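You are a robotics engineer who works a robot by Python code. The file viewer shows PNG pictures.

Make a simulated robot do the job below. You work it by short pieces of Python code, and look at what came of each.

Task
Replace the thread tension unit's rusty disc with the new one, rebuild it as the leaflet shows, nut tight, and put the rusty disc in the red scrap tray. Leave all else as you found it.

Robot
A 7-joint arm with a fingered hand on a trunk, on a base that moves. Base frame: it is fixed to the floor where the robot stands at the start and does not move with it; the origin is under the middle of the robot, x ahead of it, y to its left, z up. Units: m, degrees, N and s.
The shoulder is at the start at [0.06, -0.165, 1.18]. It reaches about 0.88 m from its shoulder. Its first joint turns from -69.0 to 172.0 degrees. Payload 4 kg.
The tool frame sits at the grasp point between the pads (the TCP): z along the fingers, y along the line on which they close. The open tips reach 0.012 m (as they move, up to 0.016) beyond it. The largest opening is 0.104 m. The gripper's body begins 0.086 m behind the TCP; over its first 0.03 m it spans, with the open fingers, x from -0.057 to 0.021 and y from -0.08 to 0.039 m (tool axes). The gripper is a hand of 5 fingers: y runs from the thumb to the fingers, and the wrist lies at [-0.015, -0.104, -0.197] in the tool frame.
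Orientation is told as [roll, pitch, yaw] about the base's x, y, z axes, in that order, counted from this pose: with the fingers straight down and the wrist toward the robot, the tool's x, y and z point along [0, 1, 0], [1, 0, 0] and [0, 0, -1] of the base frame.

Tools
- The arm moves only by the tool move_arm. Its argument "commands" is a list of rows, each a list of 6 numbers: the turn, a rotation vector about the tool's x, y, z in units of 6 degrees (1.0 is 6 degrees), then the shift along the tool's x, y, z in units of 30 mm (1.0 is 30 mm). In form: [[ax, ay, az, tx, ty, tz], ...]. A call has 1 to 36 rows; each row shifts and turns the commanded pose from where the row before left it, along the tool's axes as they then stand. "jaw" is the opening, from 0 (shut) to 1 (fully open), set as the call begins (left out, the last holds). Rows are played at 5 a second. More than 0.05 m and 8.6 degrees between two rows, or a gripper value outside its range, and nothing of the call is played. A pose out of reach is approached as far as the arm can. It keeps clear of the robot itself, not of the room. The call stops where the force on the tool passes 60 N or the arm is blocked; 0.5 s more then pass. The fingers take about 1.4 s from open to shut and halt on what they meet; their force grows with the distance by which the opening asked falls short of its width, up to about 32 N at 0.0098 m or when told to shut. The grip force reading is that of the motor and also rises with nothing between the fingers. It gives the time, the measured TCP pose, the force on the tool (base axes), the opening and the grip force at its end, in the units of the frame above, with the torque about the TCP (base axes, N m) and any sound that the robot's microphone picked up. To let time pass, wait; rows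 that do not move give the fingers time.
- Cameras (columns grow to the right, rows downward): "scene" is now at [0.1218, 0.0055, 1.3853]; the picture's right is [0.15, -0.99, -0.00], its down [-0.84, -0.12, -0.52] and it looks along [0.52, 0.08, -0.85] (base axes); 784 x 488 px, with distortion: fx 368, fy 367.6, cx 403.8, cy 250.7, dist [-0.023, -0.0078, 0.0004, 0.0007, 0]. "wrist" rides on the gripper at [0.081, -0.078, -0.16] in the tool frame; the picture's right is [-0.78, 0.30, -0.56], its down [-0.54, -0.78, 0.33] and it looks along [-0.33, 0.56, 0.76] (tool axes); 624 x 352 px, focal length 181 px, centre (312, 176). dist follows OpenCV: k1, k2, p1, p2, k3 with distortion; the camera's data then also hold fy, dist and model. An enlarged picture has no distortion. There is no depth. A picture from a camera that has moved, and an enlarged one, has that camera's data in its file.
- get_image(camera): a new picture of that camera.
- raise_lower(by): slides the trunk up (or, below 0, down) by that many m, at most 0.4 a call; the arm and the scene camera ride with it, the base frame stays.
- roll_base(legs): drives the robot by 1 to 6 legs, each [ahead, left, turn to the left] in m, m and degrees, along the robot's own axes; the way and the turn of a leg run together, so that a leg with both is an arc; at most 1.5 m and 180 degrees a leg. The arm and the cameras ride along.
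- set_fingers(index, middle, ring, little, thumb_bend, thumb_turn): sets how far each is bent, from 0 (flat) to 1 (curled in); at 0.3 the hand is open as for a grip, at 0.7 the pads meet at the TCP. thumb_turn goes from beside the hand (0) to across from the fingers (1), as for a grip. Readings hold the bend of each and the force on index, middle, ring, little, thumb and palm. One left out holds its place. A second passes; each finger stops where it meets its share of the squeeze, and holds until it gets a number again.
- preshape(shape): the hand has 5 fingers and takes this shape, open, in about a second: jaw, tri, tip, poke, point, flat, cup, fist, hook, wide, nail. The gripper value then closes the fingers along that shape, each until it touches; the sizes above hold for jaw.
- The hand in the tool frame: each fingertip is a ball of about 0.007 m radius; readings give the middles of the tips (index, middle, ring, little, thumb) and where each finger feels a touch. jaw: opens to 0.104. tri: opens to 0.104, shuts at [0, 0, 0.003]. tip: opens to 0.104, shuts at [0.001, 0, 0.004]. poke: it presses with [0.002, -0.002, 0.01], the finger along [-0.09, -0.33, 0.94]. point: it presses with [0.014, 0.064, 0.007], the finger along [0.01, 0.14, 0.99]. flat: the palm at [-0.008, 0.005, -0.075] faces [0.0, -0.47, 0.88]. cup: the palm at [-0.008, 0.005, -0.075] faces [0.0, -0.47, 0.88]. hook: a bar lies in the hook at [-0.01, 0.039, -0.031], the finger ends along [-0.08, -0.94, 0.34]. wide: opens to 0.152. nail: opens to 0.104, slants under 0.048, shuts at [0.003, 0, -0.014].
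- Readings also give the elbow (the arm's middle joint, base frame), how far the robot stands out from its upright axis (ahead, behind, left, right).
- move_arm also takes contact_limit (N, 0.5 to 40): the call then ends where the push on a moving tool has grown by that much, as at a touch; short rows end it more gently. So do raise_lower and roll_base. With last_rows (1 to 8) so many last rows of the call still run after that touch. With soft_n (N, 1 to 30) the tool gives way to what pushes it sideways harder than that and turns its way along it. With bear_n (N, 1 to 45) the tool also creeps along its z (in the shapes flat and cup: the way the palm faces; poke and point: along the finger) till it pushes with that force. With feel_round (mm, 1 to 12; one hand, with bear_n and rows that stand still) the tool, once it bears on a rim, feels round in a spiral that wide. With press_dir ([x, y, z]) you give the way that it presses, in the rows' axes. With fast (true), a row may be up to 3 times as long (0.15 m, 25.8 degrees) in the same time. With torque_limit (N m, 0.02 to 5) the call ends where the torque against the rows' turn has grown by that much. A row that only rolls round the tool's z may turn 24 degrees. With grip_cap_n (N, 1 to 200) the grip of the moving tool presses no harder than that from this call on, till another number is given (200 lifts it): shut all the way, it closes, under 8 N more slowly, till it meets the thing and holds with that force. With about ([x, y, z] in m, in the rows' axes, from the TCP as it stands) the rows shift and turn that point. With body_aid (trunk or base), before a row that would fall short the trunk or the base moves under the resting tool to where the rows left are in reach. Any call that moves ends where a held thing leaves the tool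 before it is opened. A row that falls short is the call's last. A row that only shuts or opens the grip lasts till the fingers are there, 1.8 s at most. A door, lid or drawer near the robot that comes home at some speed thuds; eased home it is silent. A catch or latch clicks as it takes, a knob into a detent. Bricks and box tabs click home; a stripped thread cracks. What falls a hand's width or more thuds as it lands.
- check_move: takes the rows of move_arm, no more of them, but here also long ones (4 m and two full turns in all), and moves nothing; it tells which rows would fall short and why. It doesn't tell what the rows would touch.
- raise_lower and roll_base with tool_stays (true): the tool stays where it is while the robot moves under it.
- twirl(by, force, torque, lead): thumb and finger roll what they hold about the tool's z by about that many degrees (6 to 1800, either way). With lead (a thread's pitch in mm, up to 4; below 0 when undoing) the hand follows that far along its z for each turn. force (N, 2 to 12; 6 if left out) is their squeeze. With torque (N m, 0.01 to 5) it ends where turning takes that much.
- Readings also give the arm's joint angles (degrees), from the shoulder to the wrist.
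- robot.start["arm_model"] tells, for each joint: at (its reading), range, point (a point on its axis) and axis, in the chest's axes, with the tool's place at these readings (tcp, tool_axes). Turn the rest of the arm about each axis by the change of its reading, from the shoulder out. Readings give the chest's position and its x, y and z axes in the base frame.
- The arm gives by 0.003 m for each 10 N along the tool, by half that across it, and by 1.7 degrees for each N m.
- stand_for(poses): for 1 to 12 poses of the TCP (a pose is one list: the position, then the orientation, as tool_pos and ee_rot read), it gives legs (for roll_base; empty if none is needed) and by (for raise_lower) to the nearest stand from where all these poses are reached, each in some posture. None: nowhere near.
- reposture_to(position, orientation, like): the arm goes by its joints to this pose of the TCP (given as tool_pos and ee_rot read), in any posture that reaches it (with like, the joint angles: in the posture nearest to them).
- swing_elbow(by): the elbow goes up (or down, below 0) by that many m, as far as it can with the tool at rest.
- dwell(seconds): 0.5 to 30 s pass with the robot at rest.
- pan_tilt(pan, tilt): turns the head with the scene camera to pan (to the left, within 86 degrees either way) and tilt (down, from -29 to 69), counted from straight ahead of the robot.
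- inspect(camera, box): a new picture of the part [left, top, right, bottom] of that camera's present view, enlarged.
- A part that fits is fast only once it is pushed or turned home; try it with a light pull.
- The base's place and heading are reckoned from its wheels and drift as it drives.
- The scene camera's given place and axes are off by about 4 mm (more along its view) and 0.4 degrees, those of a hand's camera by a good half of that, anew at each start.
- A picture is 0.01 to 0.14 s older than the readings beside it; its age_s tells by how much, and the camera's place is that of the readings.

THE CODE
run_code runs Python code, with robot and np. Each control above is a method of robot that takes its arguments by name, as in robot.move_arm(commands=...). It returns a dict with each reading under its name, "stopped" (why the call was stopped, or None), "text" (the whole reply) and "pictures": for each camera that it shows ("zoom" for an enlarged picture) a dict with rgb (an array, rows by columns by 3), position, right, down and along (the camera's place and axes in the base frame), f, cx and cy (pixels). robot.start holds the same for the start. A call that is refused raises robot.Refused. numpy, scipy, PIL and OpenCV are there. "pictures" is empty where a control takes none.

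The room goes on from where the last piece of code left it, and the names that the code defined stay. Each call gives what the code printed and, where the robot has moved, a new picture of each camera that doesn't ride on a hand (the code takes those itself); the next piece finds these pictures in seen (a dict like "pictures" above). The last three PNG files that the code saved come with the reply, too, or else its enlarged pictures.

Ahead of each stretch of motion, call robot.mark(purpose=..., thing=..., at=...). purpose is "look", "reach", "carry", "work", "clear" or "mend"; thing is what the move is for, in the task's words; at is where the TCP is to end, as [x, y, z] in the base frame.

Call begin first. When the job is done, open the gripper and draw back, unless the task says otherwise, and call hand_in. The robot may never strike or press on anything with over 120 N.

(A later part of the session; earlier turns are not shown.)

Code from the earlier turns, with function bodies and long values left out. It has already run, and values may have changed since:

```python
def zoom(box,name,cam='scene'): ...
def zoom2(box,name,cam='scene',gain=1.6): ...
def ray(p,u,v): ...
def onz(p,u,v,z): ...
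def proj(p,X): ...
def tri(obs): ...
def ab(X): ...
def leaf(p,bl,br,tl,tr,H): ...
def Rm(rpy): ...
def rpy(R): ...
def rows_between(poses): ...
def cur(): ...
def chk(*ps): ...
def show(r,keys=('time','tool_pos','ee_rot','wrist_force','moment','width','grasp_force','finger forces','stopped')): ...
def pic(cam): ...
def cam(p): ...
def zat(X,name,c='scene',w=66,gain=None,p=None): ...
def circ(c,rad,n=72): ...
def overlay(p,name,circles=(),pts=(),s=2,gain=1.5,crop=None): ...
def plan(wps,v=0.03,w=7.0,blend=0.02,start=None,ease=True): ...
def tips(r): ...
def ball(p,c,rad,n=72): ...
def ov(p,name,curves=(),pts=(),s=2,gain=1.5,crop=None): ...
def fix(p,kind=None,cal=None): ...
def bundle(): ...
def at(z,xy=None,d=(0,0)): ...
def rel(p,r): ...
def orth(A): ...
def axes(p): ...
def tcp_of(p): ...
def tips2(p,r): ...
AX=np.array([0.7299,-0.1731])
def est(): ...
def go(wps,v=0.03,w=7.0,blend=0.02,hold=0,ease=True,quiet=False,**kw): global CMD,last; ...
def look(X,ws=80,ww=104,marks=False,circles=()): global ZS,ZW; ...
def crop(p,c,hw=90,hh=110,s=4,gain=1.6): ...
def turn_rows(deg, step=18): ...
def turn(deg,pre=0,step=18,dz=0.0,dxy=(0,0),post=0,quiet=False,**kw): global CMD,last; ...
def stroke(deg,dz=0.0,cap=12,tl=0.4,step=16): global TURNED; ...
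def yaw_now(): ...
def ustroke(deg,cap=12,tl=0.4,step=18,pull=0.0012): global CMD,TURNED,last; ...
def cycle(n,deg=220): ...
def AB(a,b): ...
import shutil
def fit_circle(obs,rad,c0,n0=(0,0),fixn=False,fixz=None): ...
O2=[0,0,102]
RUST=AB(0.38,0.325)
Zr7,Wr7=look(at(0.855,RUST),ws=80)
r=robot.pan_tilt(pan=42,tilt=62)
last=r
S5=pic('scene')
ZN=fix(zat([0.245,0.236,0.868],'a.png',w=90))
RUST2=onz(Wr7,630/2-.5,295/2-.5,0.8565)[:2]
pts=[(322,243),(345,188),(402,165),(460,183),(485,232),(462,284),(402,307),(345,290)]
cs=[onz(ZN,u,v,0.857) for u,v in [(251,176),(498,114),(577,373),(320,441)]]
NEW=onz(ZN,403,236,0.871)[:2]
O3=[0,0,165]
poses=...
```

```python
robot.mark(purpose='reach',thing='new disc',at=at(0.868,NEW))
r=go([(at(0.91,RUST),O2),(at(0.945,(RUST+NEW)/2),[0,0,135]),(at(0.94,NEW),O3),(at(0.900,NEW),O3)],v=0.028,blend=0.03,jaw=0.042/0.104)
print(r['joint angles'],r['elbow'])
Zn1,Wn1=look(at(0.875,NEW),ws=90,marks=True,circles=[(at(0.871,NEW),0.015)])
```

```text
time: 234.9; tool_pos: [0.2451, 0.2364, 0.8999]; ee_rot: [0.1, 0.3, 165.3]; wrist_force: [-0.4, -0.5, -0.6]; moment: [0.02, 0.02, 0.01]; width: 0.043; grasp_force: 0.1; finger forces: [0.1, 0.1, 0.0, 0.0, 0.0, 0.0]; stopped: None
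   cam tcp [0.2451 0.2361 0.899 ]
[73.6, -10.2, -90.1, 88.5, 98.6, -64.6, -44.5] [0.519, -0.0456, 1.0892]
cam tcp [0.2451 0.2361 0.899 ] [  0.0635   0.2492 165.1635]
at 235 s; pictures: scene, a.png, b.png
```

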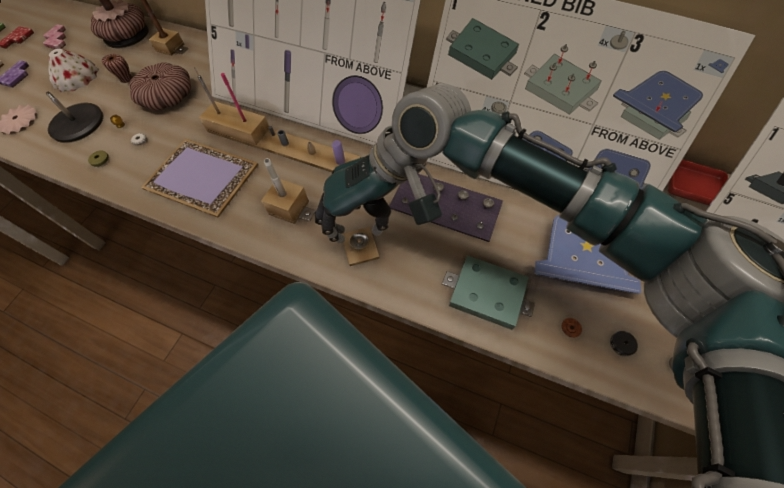

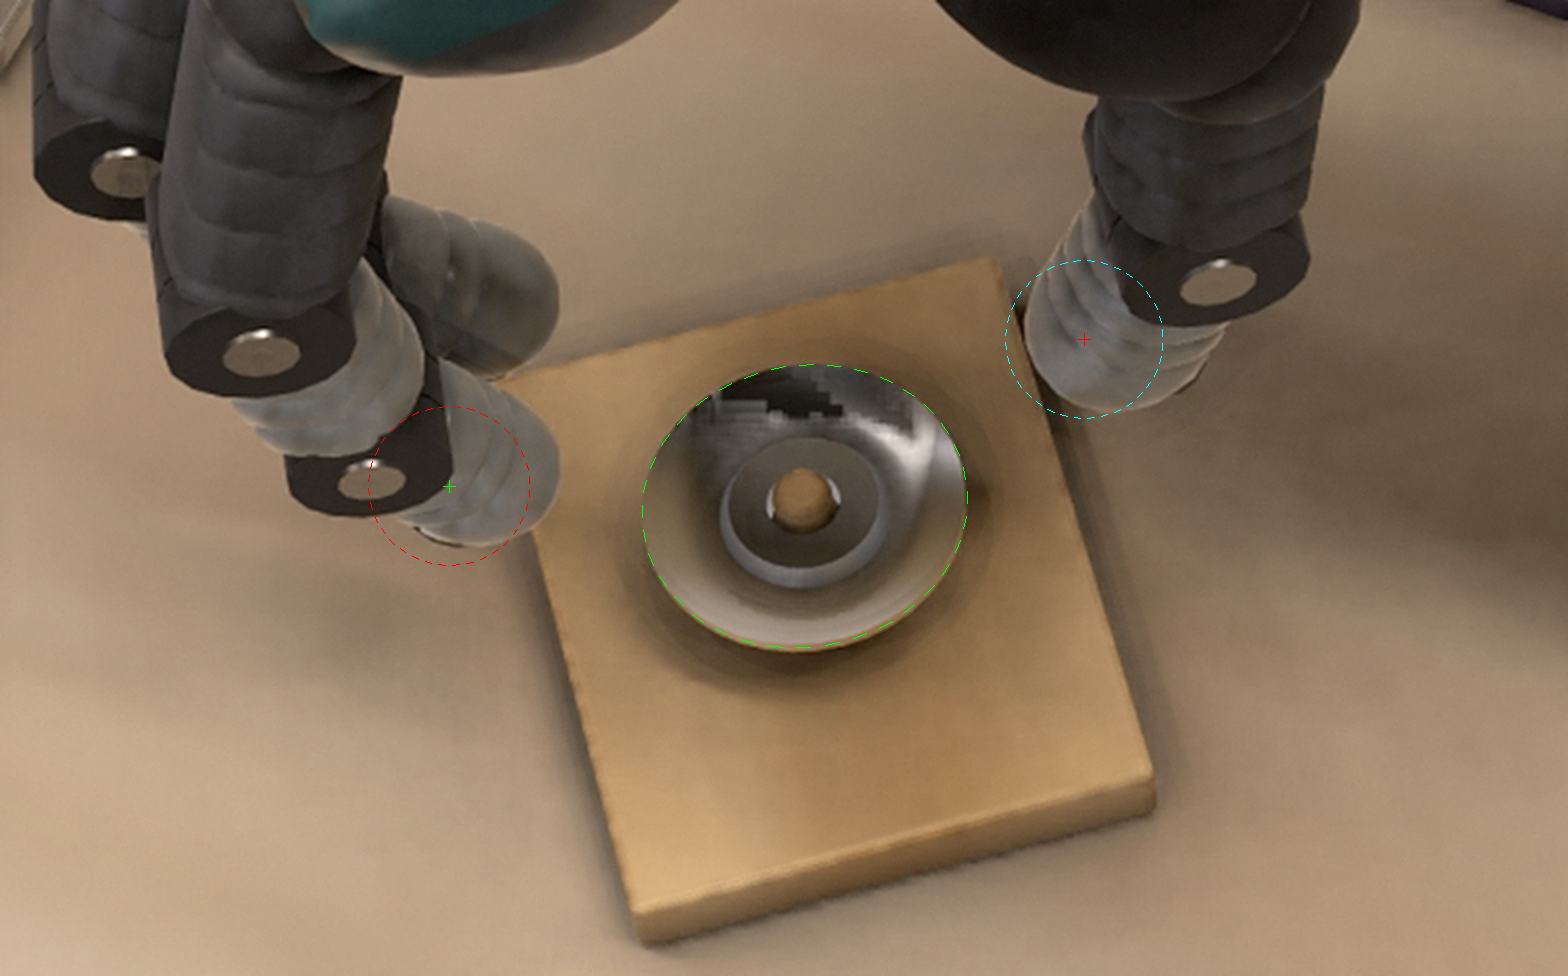

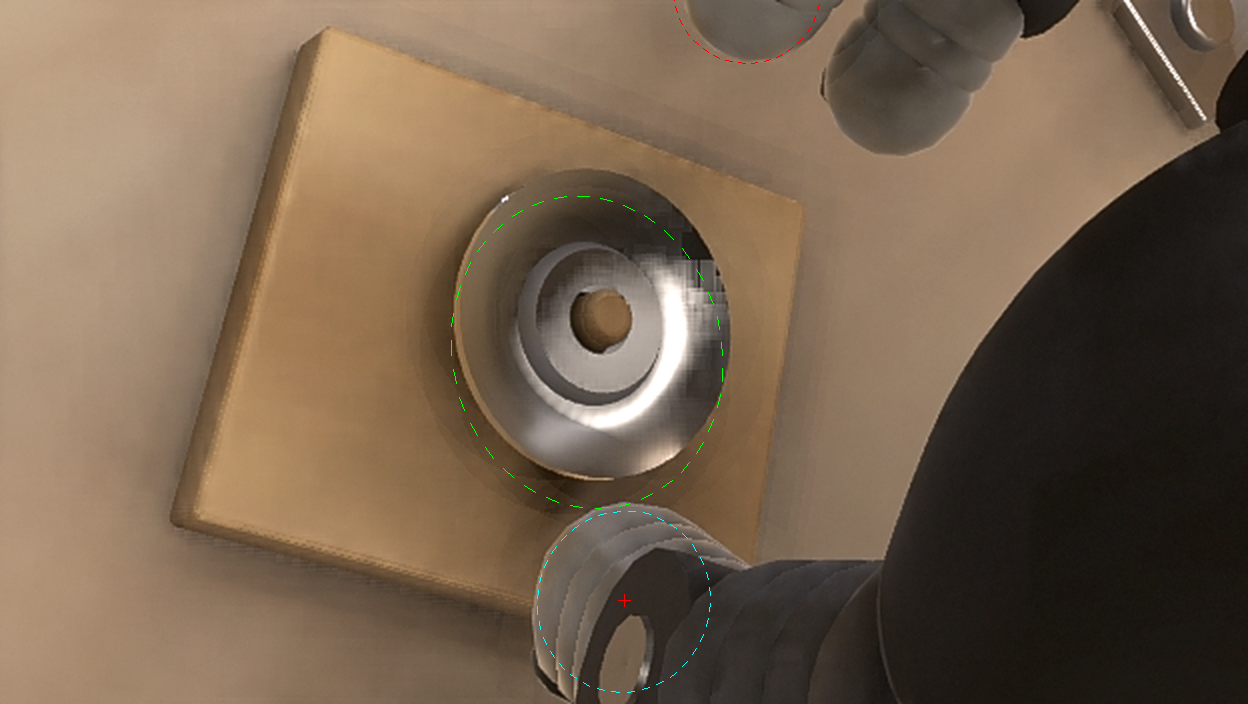

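```python
def shifted(p,du,dv):
    q=dict(p);q['cx']=p['cx']+du/2;q['cy']=p['cy']+dv/2;return q
Zs=shifted(Zn1,24,-12)
c,n=fit_circle([(Zs,[(642,510),(690,408),(810,364),(925,410),(968,497),(918,600),(800,647),(688,605)]),(Wn1,[(458,305),(505,200),(590,168),(680,212),(731,335),(700,432),(610,476),(505,432)])],0.015,[0.245,0.236,0.87],fixn=True)
def T2(obs): return tri([(p,u/2-.5,v/2-.5) for p,u,v in obs])
print('board corners',T2([(Zs,634,905),(Wn1,330,28)]),T2([(Zs,1153,771),(Wn1,193,514)]),T2([(Zs,1154,811),(Wn1,171,522)]))
print('hub',T2([(Zs,803,503),(Wn1,601,319)]))
ov(Zs,'a.png',[circ(c,0.015)],s=1);ov(Wn1,'b.png',[circ(c,0.015)],s=1,gain=1.1)
```

```text
centre [0.2439 0.2354 0.872 ] normal [ 0. -0.  1.] tilt 0.0 az -41.2 rms 1.49
board corners (array([0.2179, 0.2077, 0.859 ]), [array([-0.1, -0.1]), array([-0.1,  0. ])]) (array([0.2667, 0.2044, 0.8587]), [array([0.1, 0.1]), array([ 0.1, -0.1])]) (array([0.2664, 0.2054, 0.8491]), [array([-0.8, -0.6]), array([-1. ,  0.4])])
hub (array([0.2438, 0.2355, 0.872 ]), [array([-0.8, -1.7]), array([-1.8,  0. ])])
at 235 s; pictures: a.png, b.png
```

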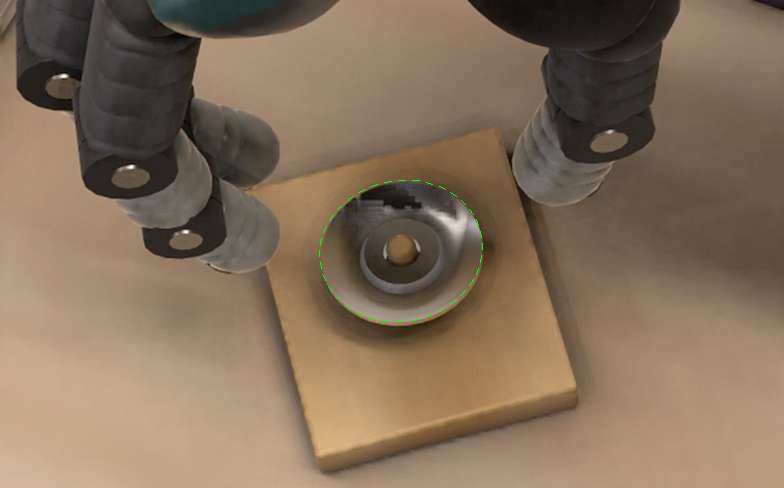

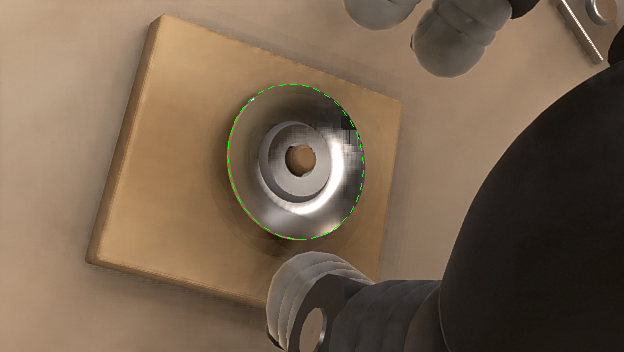

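```python
NEWC=np.array([0.2465,0.2349])
r=go([(at(0.877,NEWC),O3)],v=0.008,quiet=True)
r=go([(at(0.868,NEWC),O3)],v=0.0015,ease=False,contact_limit=1.6)
print(r['fingertips'],r.get('touch'))
Zn2,Wn2=look(at(0.872,NEWC),ws=80)
```

```text
time: 239.0; tool_pos: [0.2451, 0.2355, 0.869]; ee_rot: [0.0, 0.2, 165.3]; wrist_force: [-0.1, 0.3, 1.2]; moment: [0.04, 0.04, -0.01]; width: 0.043; grasp_force: 0.0; finger forces: [0.1, 1.8, 0.0, 0.1, 0.0, 0.0]; stopped: stopped in row 6: the force on the tool changed by as much as was asked; the commanded pose now lies on the row's line, as far along as the tool got
   cam tcp [0.2454 0.2343 0.8699]
[[0.0086, 0.0278, 0.0042], [-0.0088, 0.0281, 0.0039], [-0.0252, -0.007, -0.0559], [-0.0361, -0.0084, -0.0623], [-0.0002, -0.0289, 0.0029]] [None, [-0.0122, 0.0256, 0.012], None, None, None]
cam tcp [0.2454 0.2343 0.8699] [ -0.0115   0.1627 165.0846]
at 239 s; pictures: scene, a.png, b.png
```

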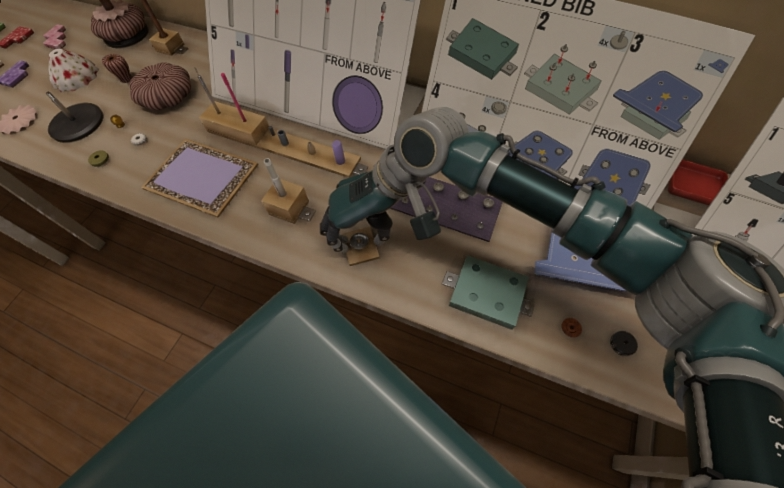

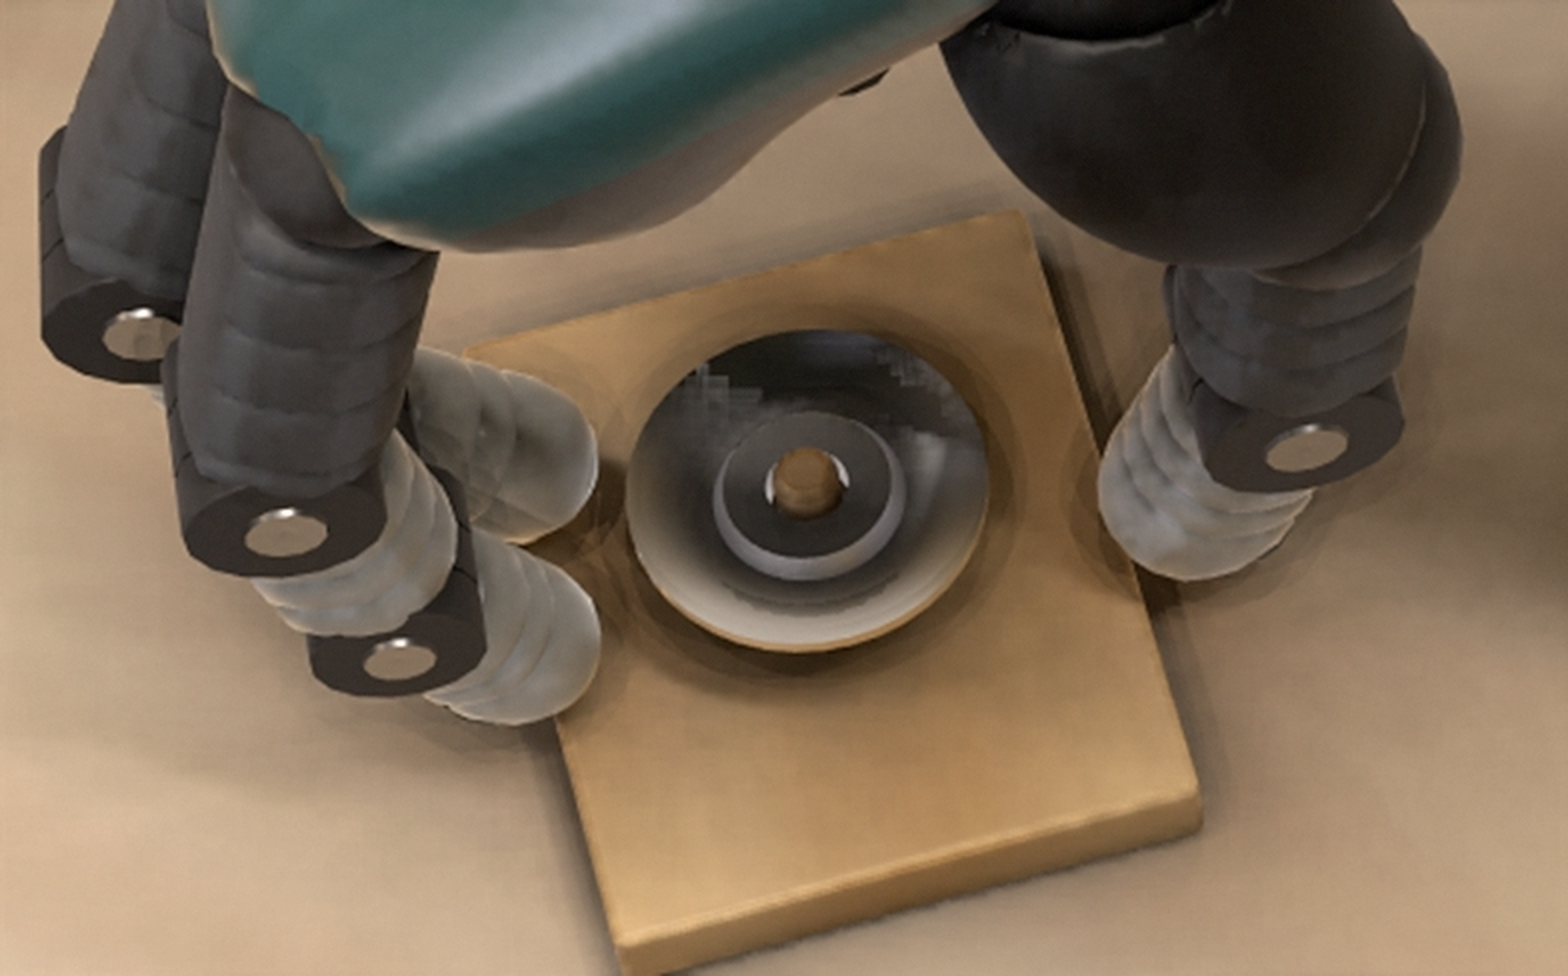

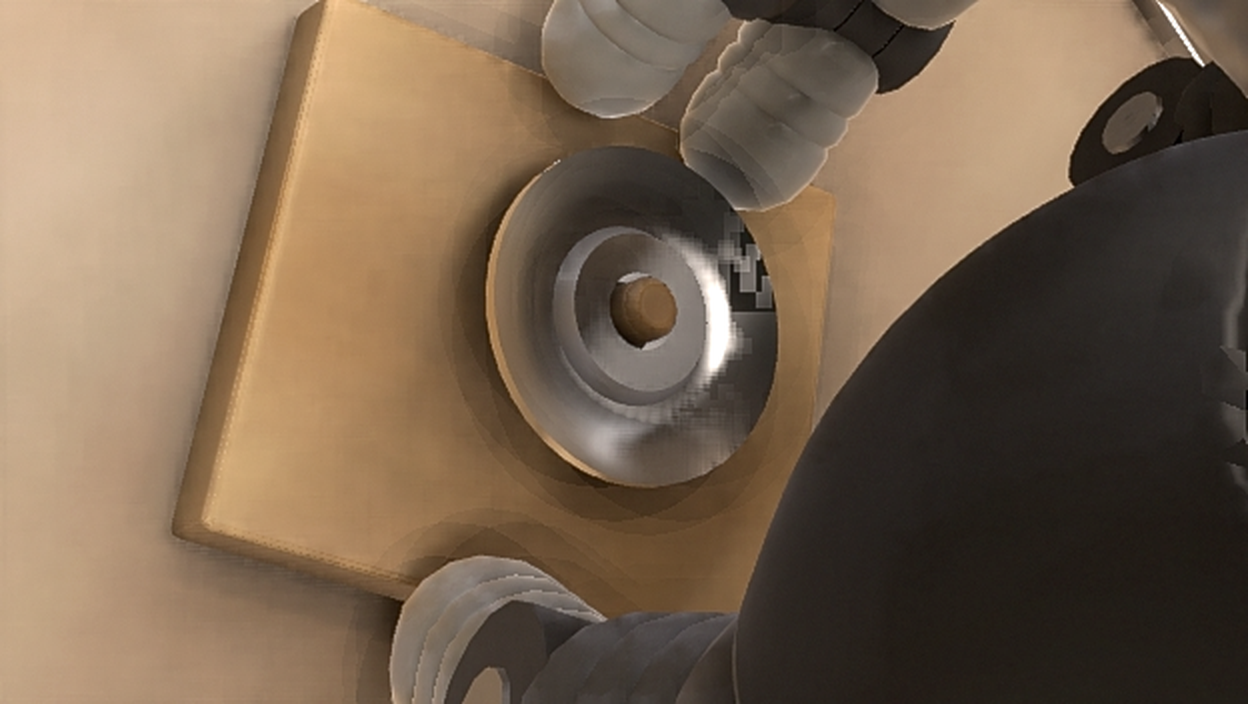

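```python
CMD=(np.array(at(0.8700,NEWC)),Rm(O3))
t,R=tcp_of(Wn2['raw']);print('disc in tool',R.T@(onz(Wn2,633/2-.5,314/2-.5,t[2]+0.0025)-t))
r=go([(at(0.8712,NEWC),O3)],quiet=True)
r=go([(CMD[0],O3)],jaw=0.018/0.104,grip_cap_n=2.5,hold=7)
print(r['fingertips'],r.get('touch'),r['mean force'])
Zn3,Wn3=look(at(0.875,NEWC),ws=80)
```

```text
disc in tool [-0.0004  0.0018 -0.0025]
time: 241.9; tool_pos: [0.2453, 0.2349, 0.8709]; ee_rot: [0.1, 0.3, 165.3]; wrist_force: [-0.3, 0.6, -0.1]; moment: [0.0, 0.0, 0.02]; width: 0.0169; grasp_force: 1.3; finger forces: [0.0, 0.5, 0.0, 0.0, 0.7, 0.0]; stopped: None
   cam tcp [0.2445 0.2334 0.8701]
[[0.009, 0.0161, 0.0043], [-0.0092, 0.0147, 0.0047], [-0.0249, -0.0066, -0.0573], [-0.036, -0.0078, -0.0636], [-0.0008, -0.0164, 0.0029]] [None, [-0.0049, 0.0104, 0.0029], None, None, [0.0018, -0.01, 0.0009]] [0.07, 0.02, 0.03]
cam tcp [0.2445 0.2334 0.8701] [  0.1164   0.3032 165.1118]
at 242 s; pictures: scene, a.png, b.png
```

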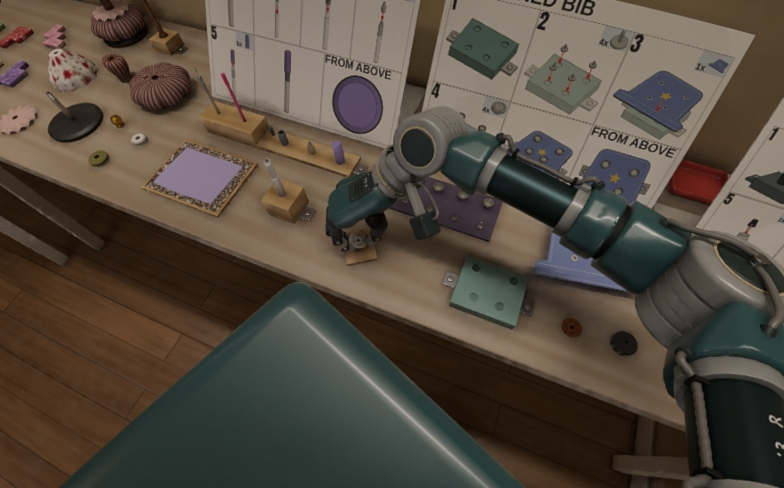

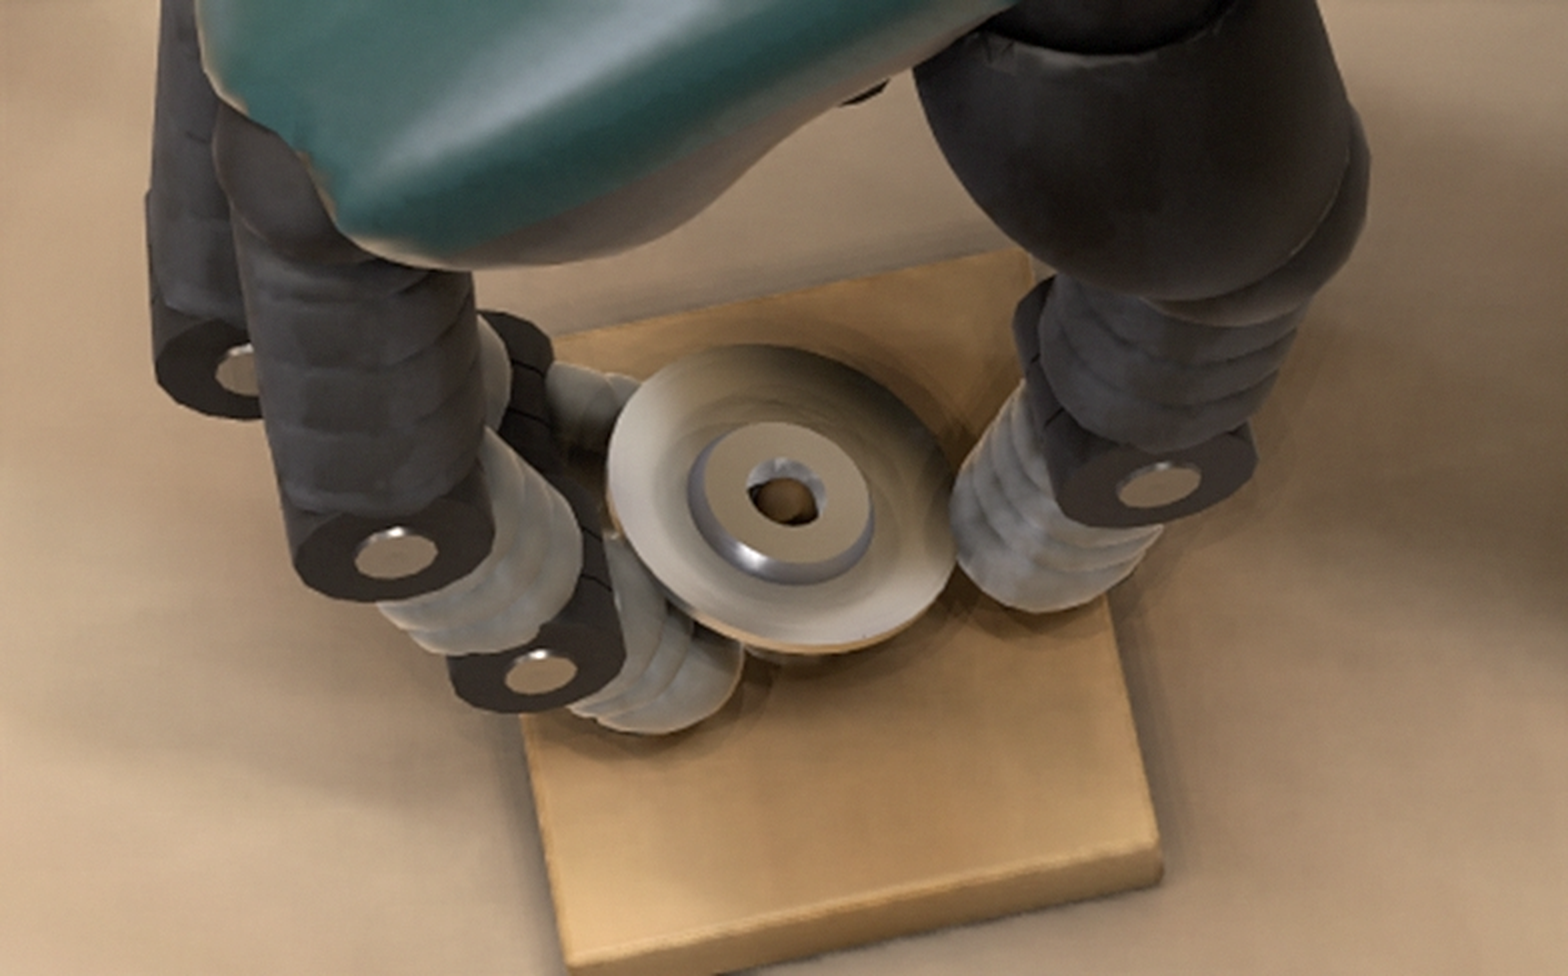

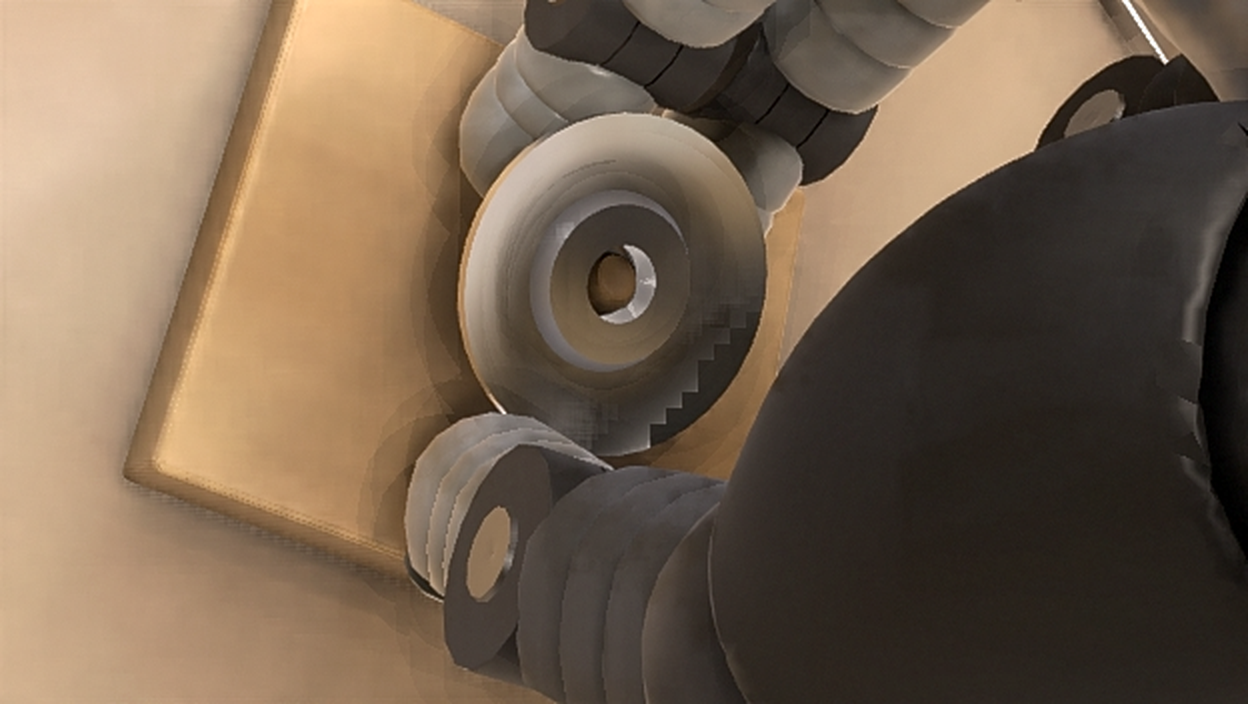

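```python
ti,tt=tips2(Wn3['raw'],last)
print(2*proj(Zn3,ti)+1,2*proj(Zn3,tt)+1)
Zs=shifted(Zn3,8,8)
c,n=fit_circle([(Zs,[(608,470),(655,378),(760,343),(880,378),(955,480),(920,605),(810,647),(690,602)]),(Wn3,[(463,290),(510,165),(630,113),(725,155),(767,270),(735,380),(650,448),(490,385)])],0.015,[0.245,0.236,0.875],(0.2,0))
t,R=tcp_of(Wn3['raw']);print(R.T@(c-t),R.T@n)
ov(Zs,'a.png',[ball(Zs,ti,0.007),ball(Zs,tt,0.007)],[ti,tt],s=2)
z=zat([0.244,0.232,0.868],'b.png',w=66,gain=2.2)
print('board corners',T2([(Zs,1163,878),(Wn3,123,474)]),T2([(Zs,1158,838),(Wn3,155,466)]))
```

```text
[608.9253 680.7408] [996.4694 535.5198]
centre [0.2442 0.2315 0.882 ] normal [0.3497 0.039  0.936 ] tilt 20.6 az 6.4 rms 3.99
[ 0.0019 -0.0003 -0.0118] [-0.1257 -0.3329 -0.9346]
board corners (array([0.2637, 0.1985, 0.862 ]), [array([0.6, 0.8]), array([ 1. , -0.2])]) (array([0.2639, 0.1987, 0.8684]), [array([1.2, 1.5]), array([ 2.1, -0.4])])
at 242 s; pictures: a.png, b.png
```

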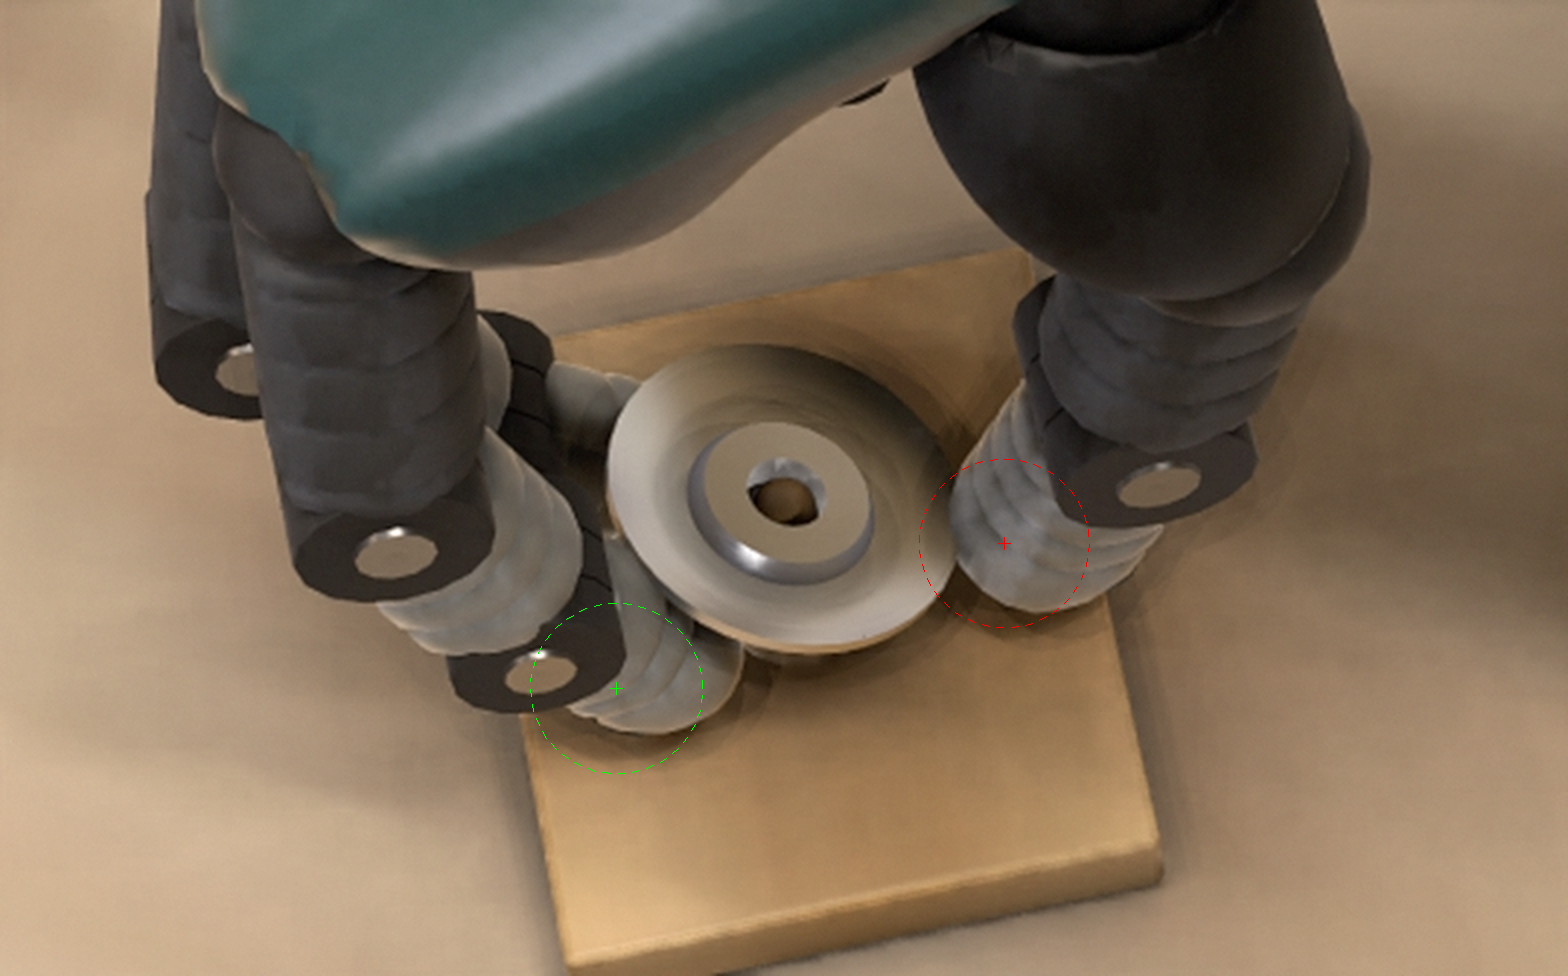

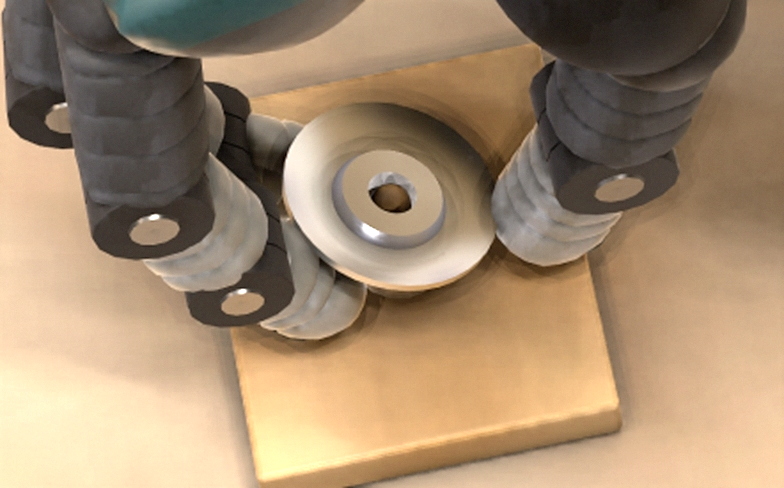

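```python
Zs=shifted(Zn3,42,-17)
c,n=fit_circle([(Zs,[(608,470),(655,378),(760,343),(880,378),(955,480),(920,605),(810,647),(690,602)]),(Wn3,[(463,290),(510,165),(630,113),(725,155),(767,270),(735,380),(650,448),(490,385)])],0.015,[0.245,0.236,0.875],(0.2,0))
print(R.T@(c-t),R.T@n)
print('board corners',T2([(Zs,1163,878),(Wn3,123,474)]),T2([(Zs,1158,838),(Wn3,155,466)]))
print('hub',T2([(Zs,786,490),(Wn3,622,284)]))
```

```text
centre [0.2414 0.2352 0.8749] normal [ 0.3634 -0.0133  0.9315] tilt 21.3 az -2.1 rms 1.29
[-0.0009  0.0034 -0.0048] [-0.0786 -0.3596 -0.9298]
board corners (array([0.2614, 0.2025, 0.8511]), [array([0.9, 1.1]), array([ 1.4, -0.3])]) (array([0.2616, 0.2028, 0.8578]), [array([1.3, 1.6]), array([ 2.1, -0.4])])
hub (array([0.2413, 0.2355, 0.8745]), [array([0.1, 0.4]), array([0.4, 0.1])])
at 242 s; pictures: none, as the robot has not moved
```

```python
robot.mark(purpose='mend',thing='new disc',at=at(0.870,NEWC))
r=go([(CMD[0],O3)],jaw=0.034/0.104,hold=3)
print(r['fingertips'],r.get('touch'))
Zn4,Wn4=look(at(0.872,NEWC),ws=80,marks=True)
```

```text
time: 243.7; tool_pos: [0.2453, 0.2349, 0.8709]; ee_rot: [0.1, 0.3, 165.3]; wrist_force: [0.6, -0.7, 0.4]; moment: [-0.02, 0.04, 0.02]; width: 0.0326; grasp_force: 0.1; finger forces: [0.1, 0.0, 0.1, 0.0, 0.1, 0.0]; stopped: None
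   cam tcp [0.2445 0.2334 0.8702]
[[0.009, 0.0235, 0.0039], [-0.009, 0.0239, 0.0038], [-0.0246, -0.0077, -0.055], [-0.0368, -0.0081, -0.0617], [-0.0012, -0.0251, 0.003]] None
cam tcp [0.2445 0.2334 0.8702] [  0.1145   0.3043 165.1145]
at 244 s; pictures: scene, a.png, b.png
```

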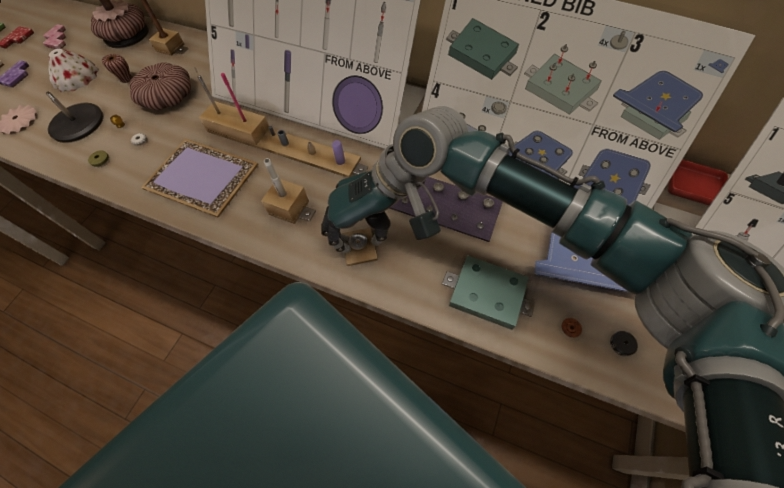

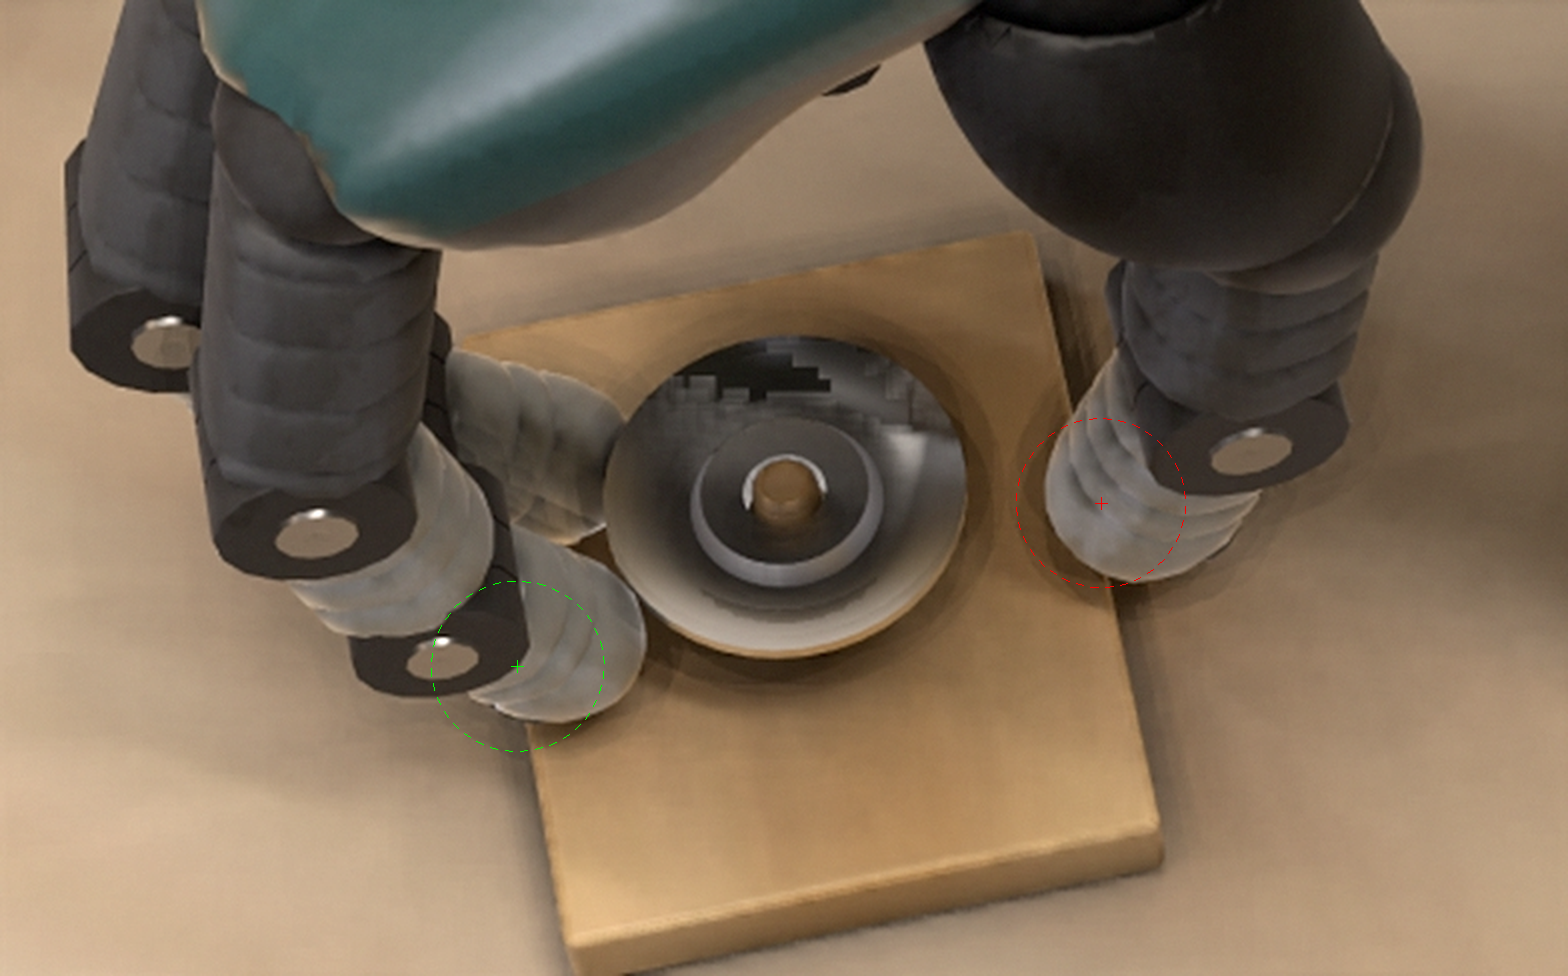

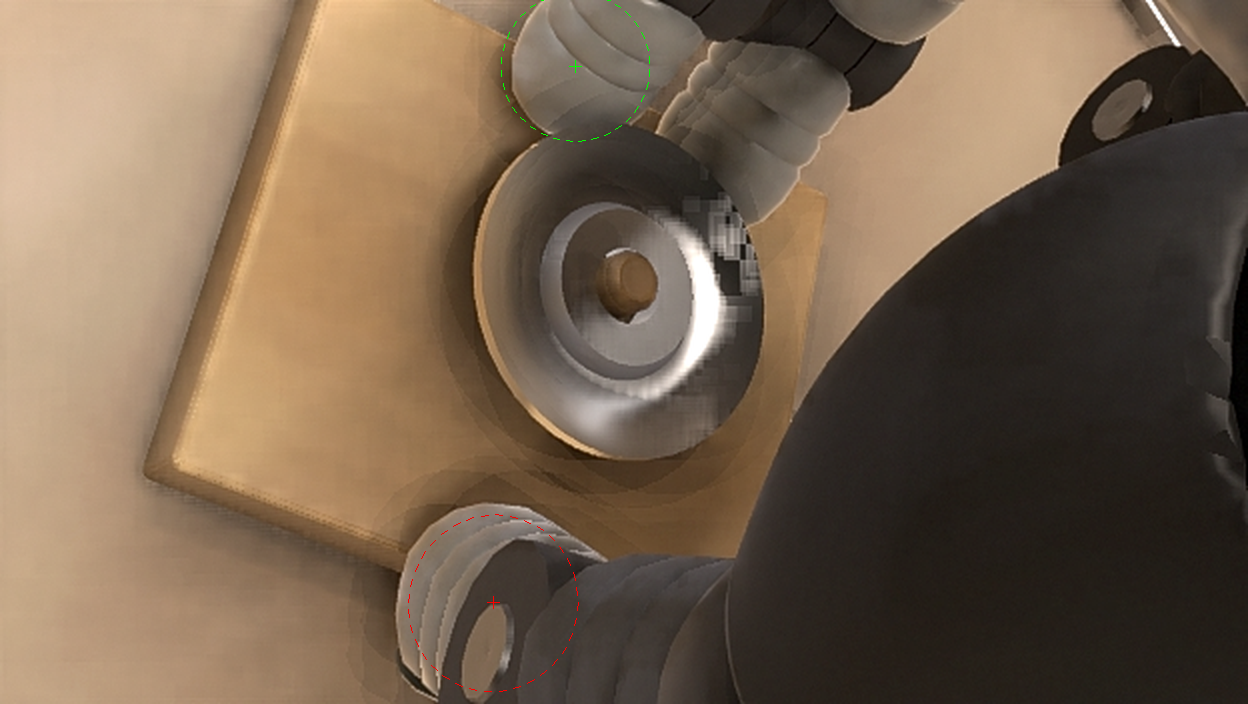

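```python
Zs=shifted(Zn4,38,-17)
c,n=fit_circle([(Zs,[(604,497),(660,380),(790,336),(915,380),(967,487),(915,603),(785,651),(660,612)]),(Wn4,[(479,270),(530,150),(620,123),(705,170),(764,310),(730,418),(645,455),(535,410)])],0.015,[0.245,0.236,0.872],fixn=True)
t,R=tcp_of(Wn4['raw']);ct=R.T@(c-t);print(ct)
d=R@np.array([ct[0],ct[1]-0.0010,0]);print(d)
NEWC=CMD[0][:2]+d[:2]
r=go([(at(0.8706,NEWC),O3)],v=0.002,ease=False,quiet=True)
r=go([(CMD[0],O3)],jaw=0.0243/0.104,grip_cap_n=2.0,hold=4)
print(r['fingertips'],r.get('touch'),r['mean force'])
Zn5,Wn5=look(at(0.872,NEWC),ws=80)
```

```text
centre [0.2411 0.235  0.8722] normal [ 0. -0.  1.] tilt 0.0 az -32.9 rms 0.95
[-0.0007  0.0037 -0.002 ]
[-0.0024  0.0014 -0.    ]
time: 245.9; tool_pos: [0.243, 0.2372, 0.8699]; ee_rot: [0.1, 0.3, 165.3]; wrist_force: [0.4, 0.0, -0.7]; moment: [0.01, 0.03, -0.01]; width: 0.0238; grasp_force: 1.1; finger forces: [0.3, 0.1, 0.1, 0.0, 0.3, 0.0]; stopped: None
   cam tcp [0.2441 0.2364 0.8686]
[[0.0089, 0.0199, 0.0038], [-0.0083, 0.0189, 0.0044], [-0.0246, -0.0063, -0.0582], [-0.0363, -0.0075, -0.0649], [0.0007, -0.018, 0.0025]] None [-0.02, 0.16, 0.28]
cam tcp [0.2441 0.2364 0.8686] [ -0.0169   0.3825 165.1944]
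at 246 s; pictures: scene, a.png, b.png
```

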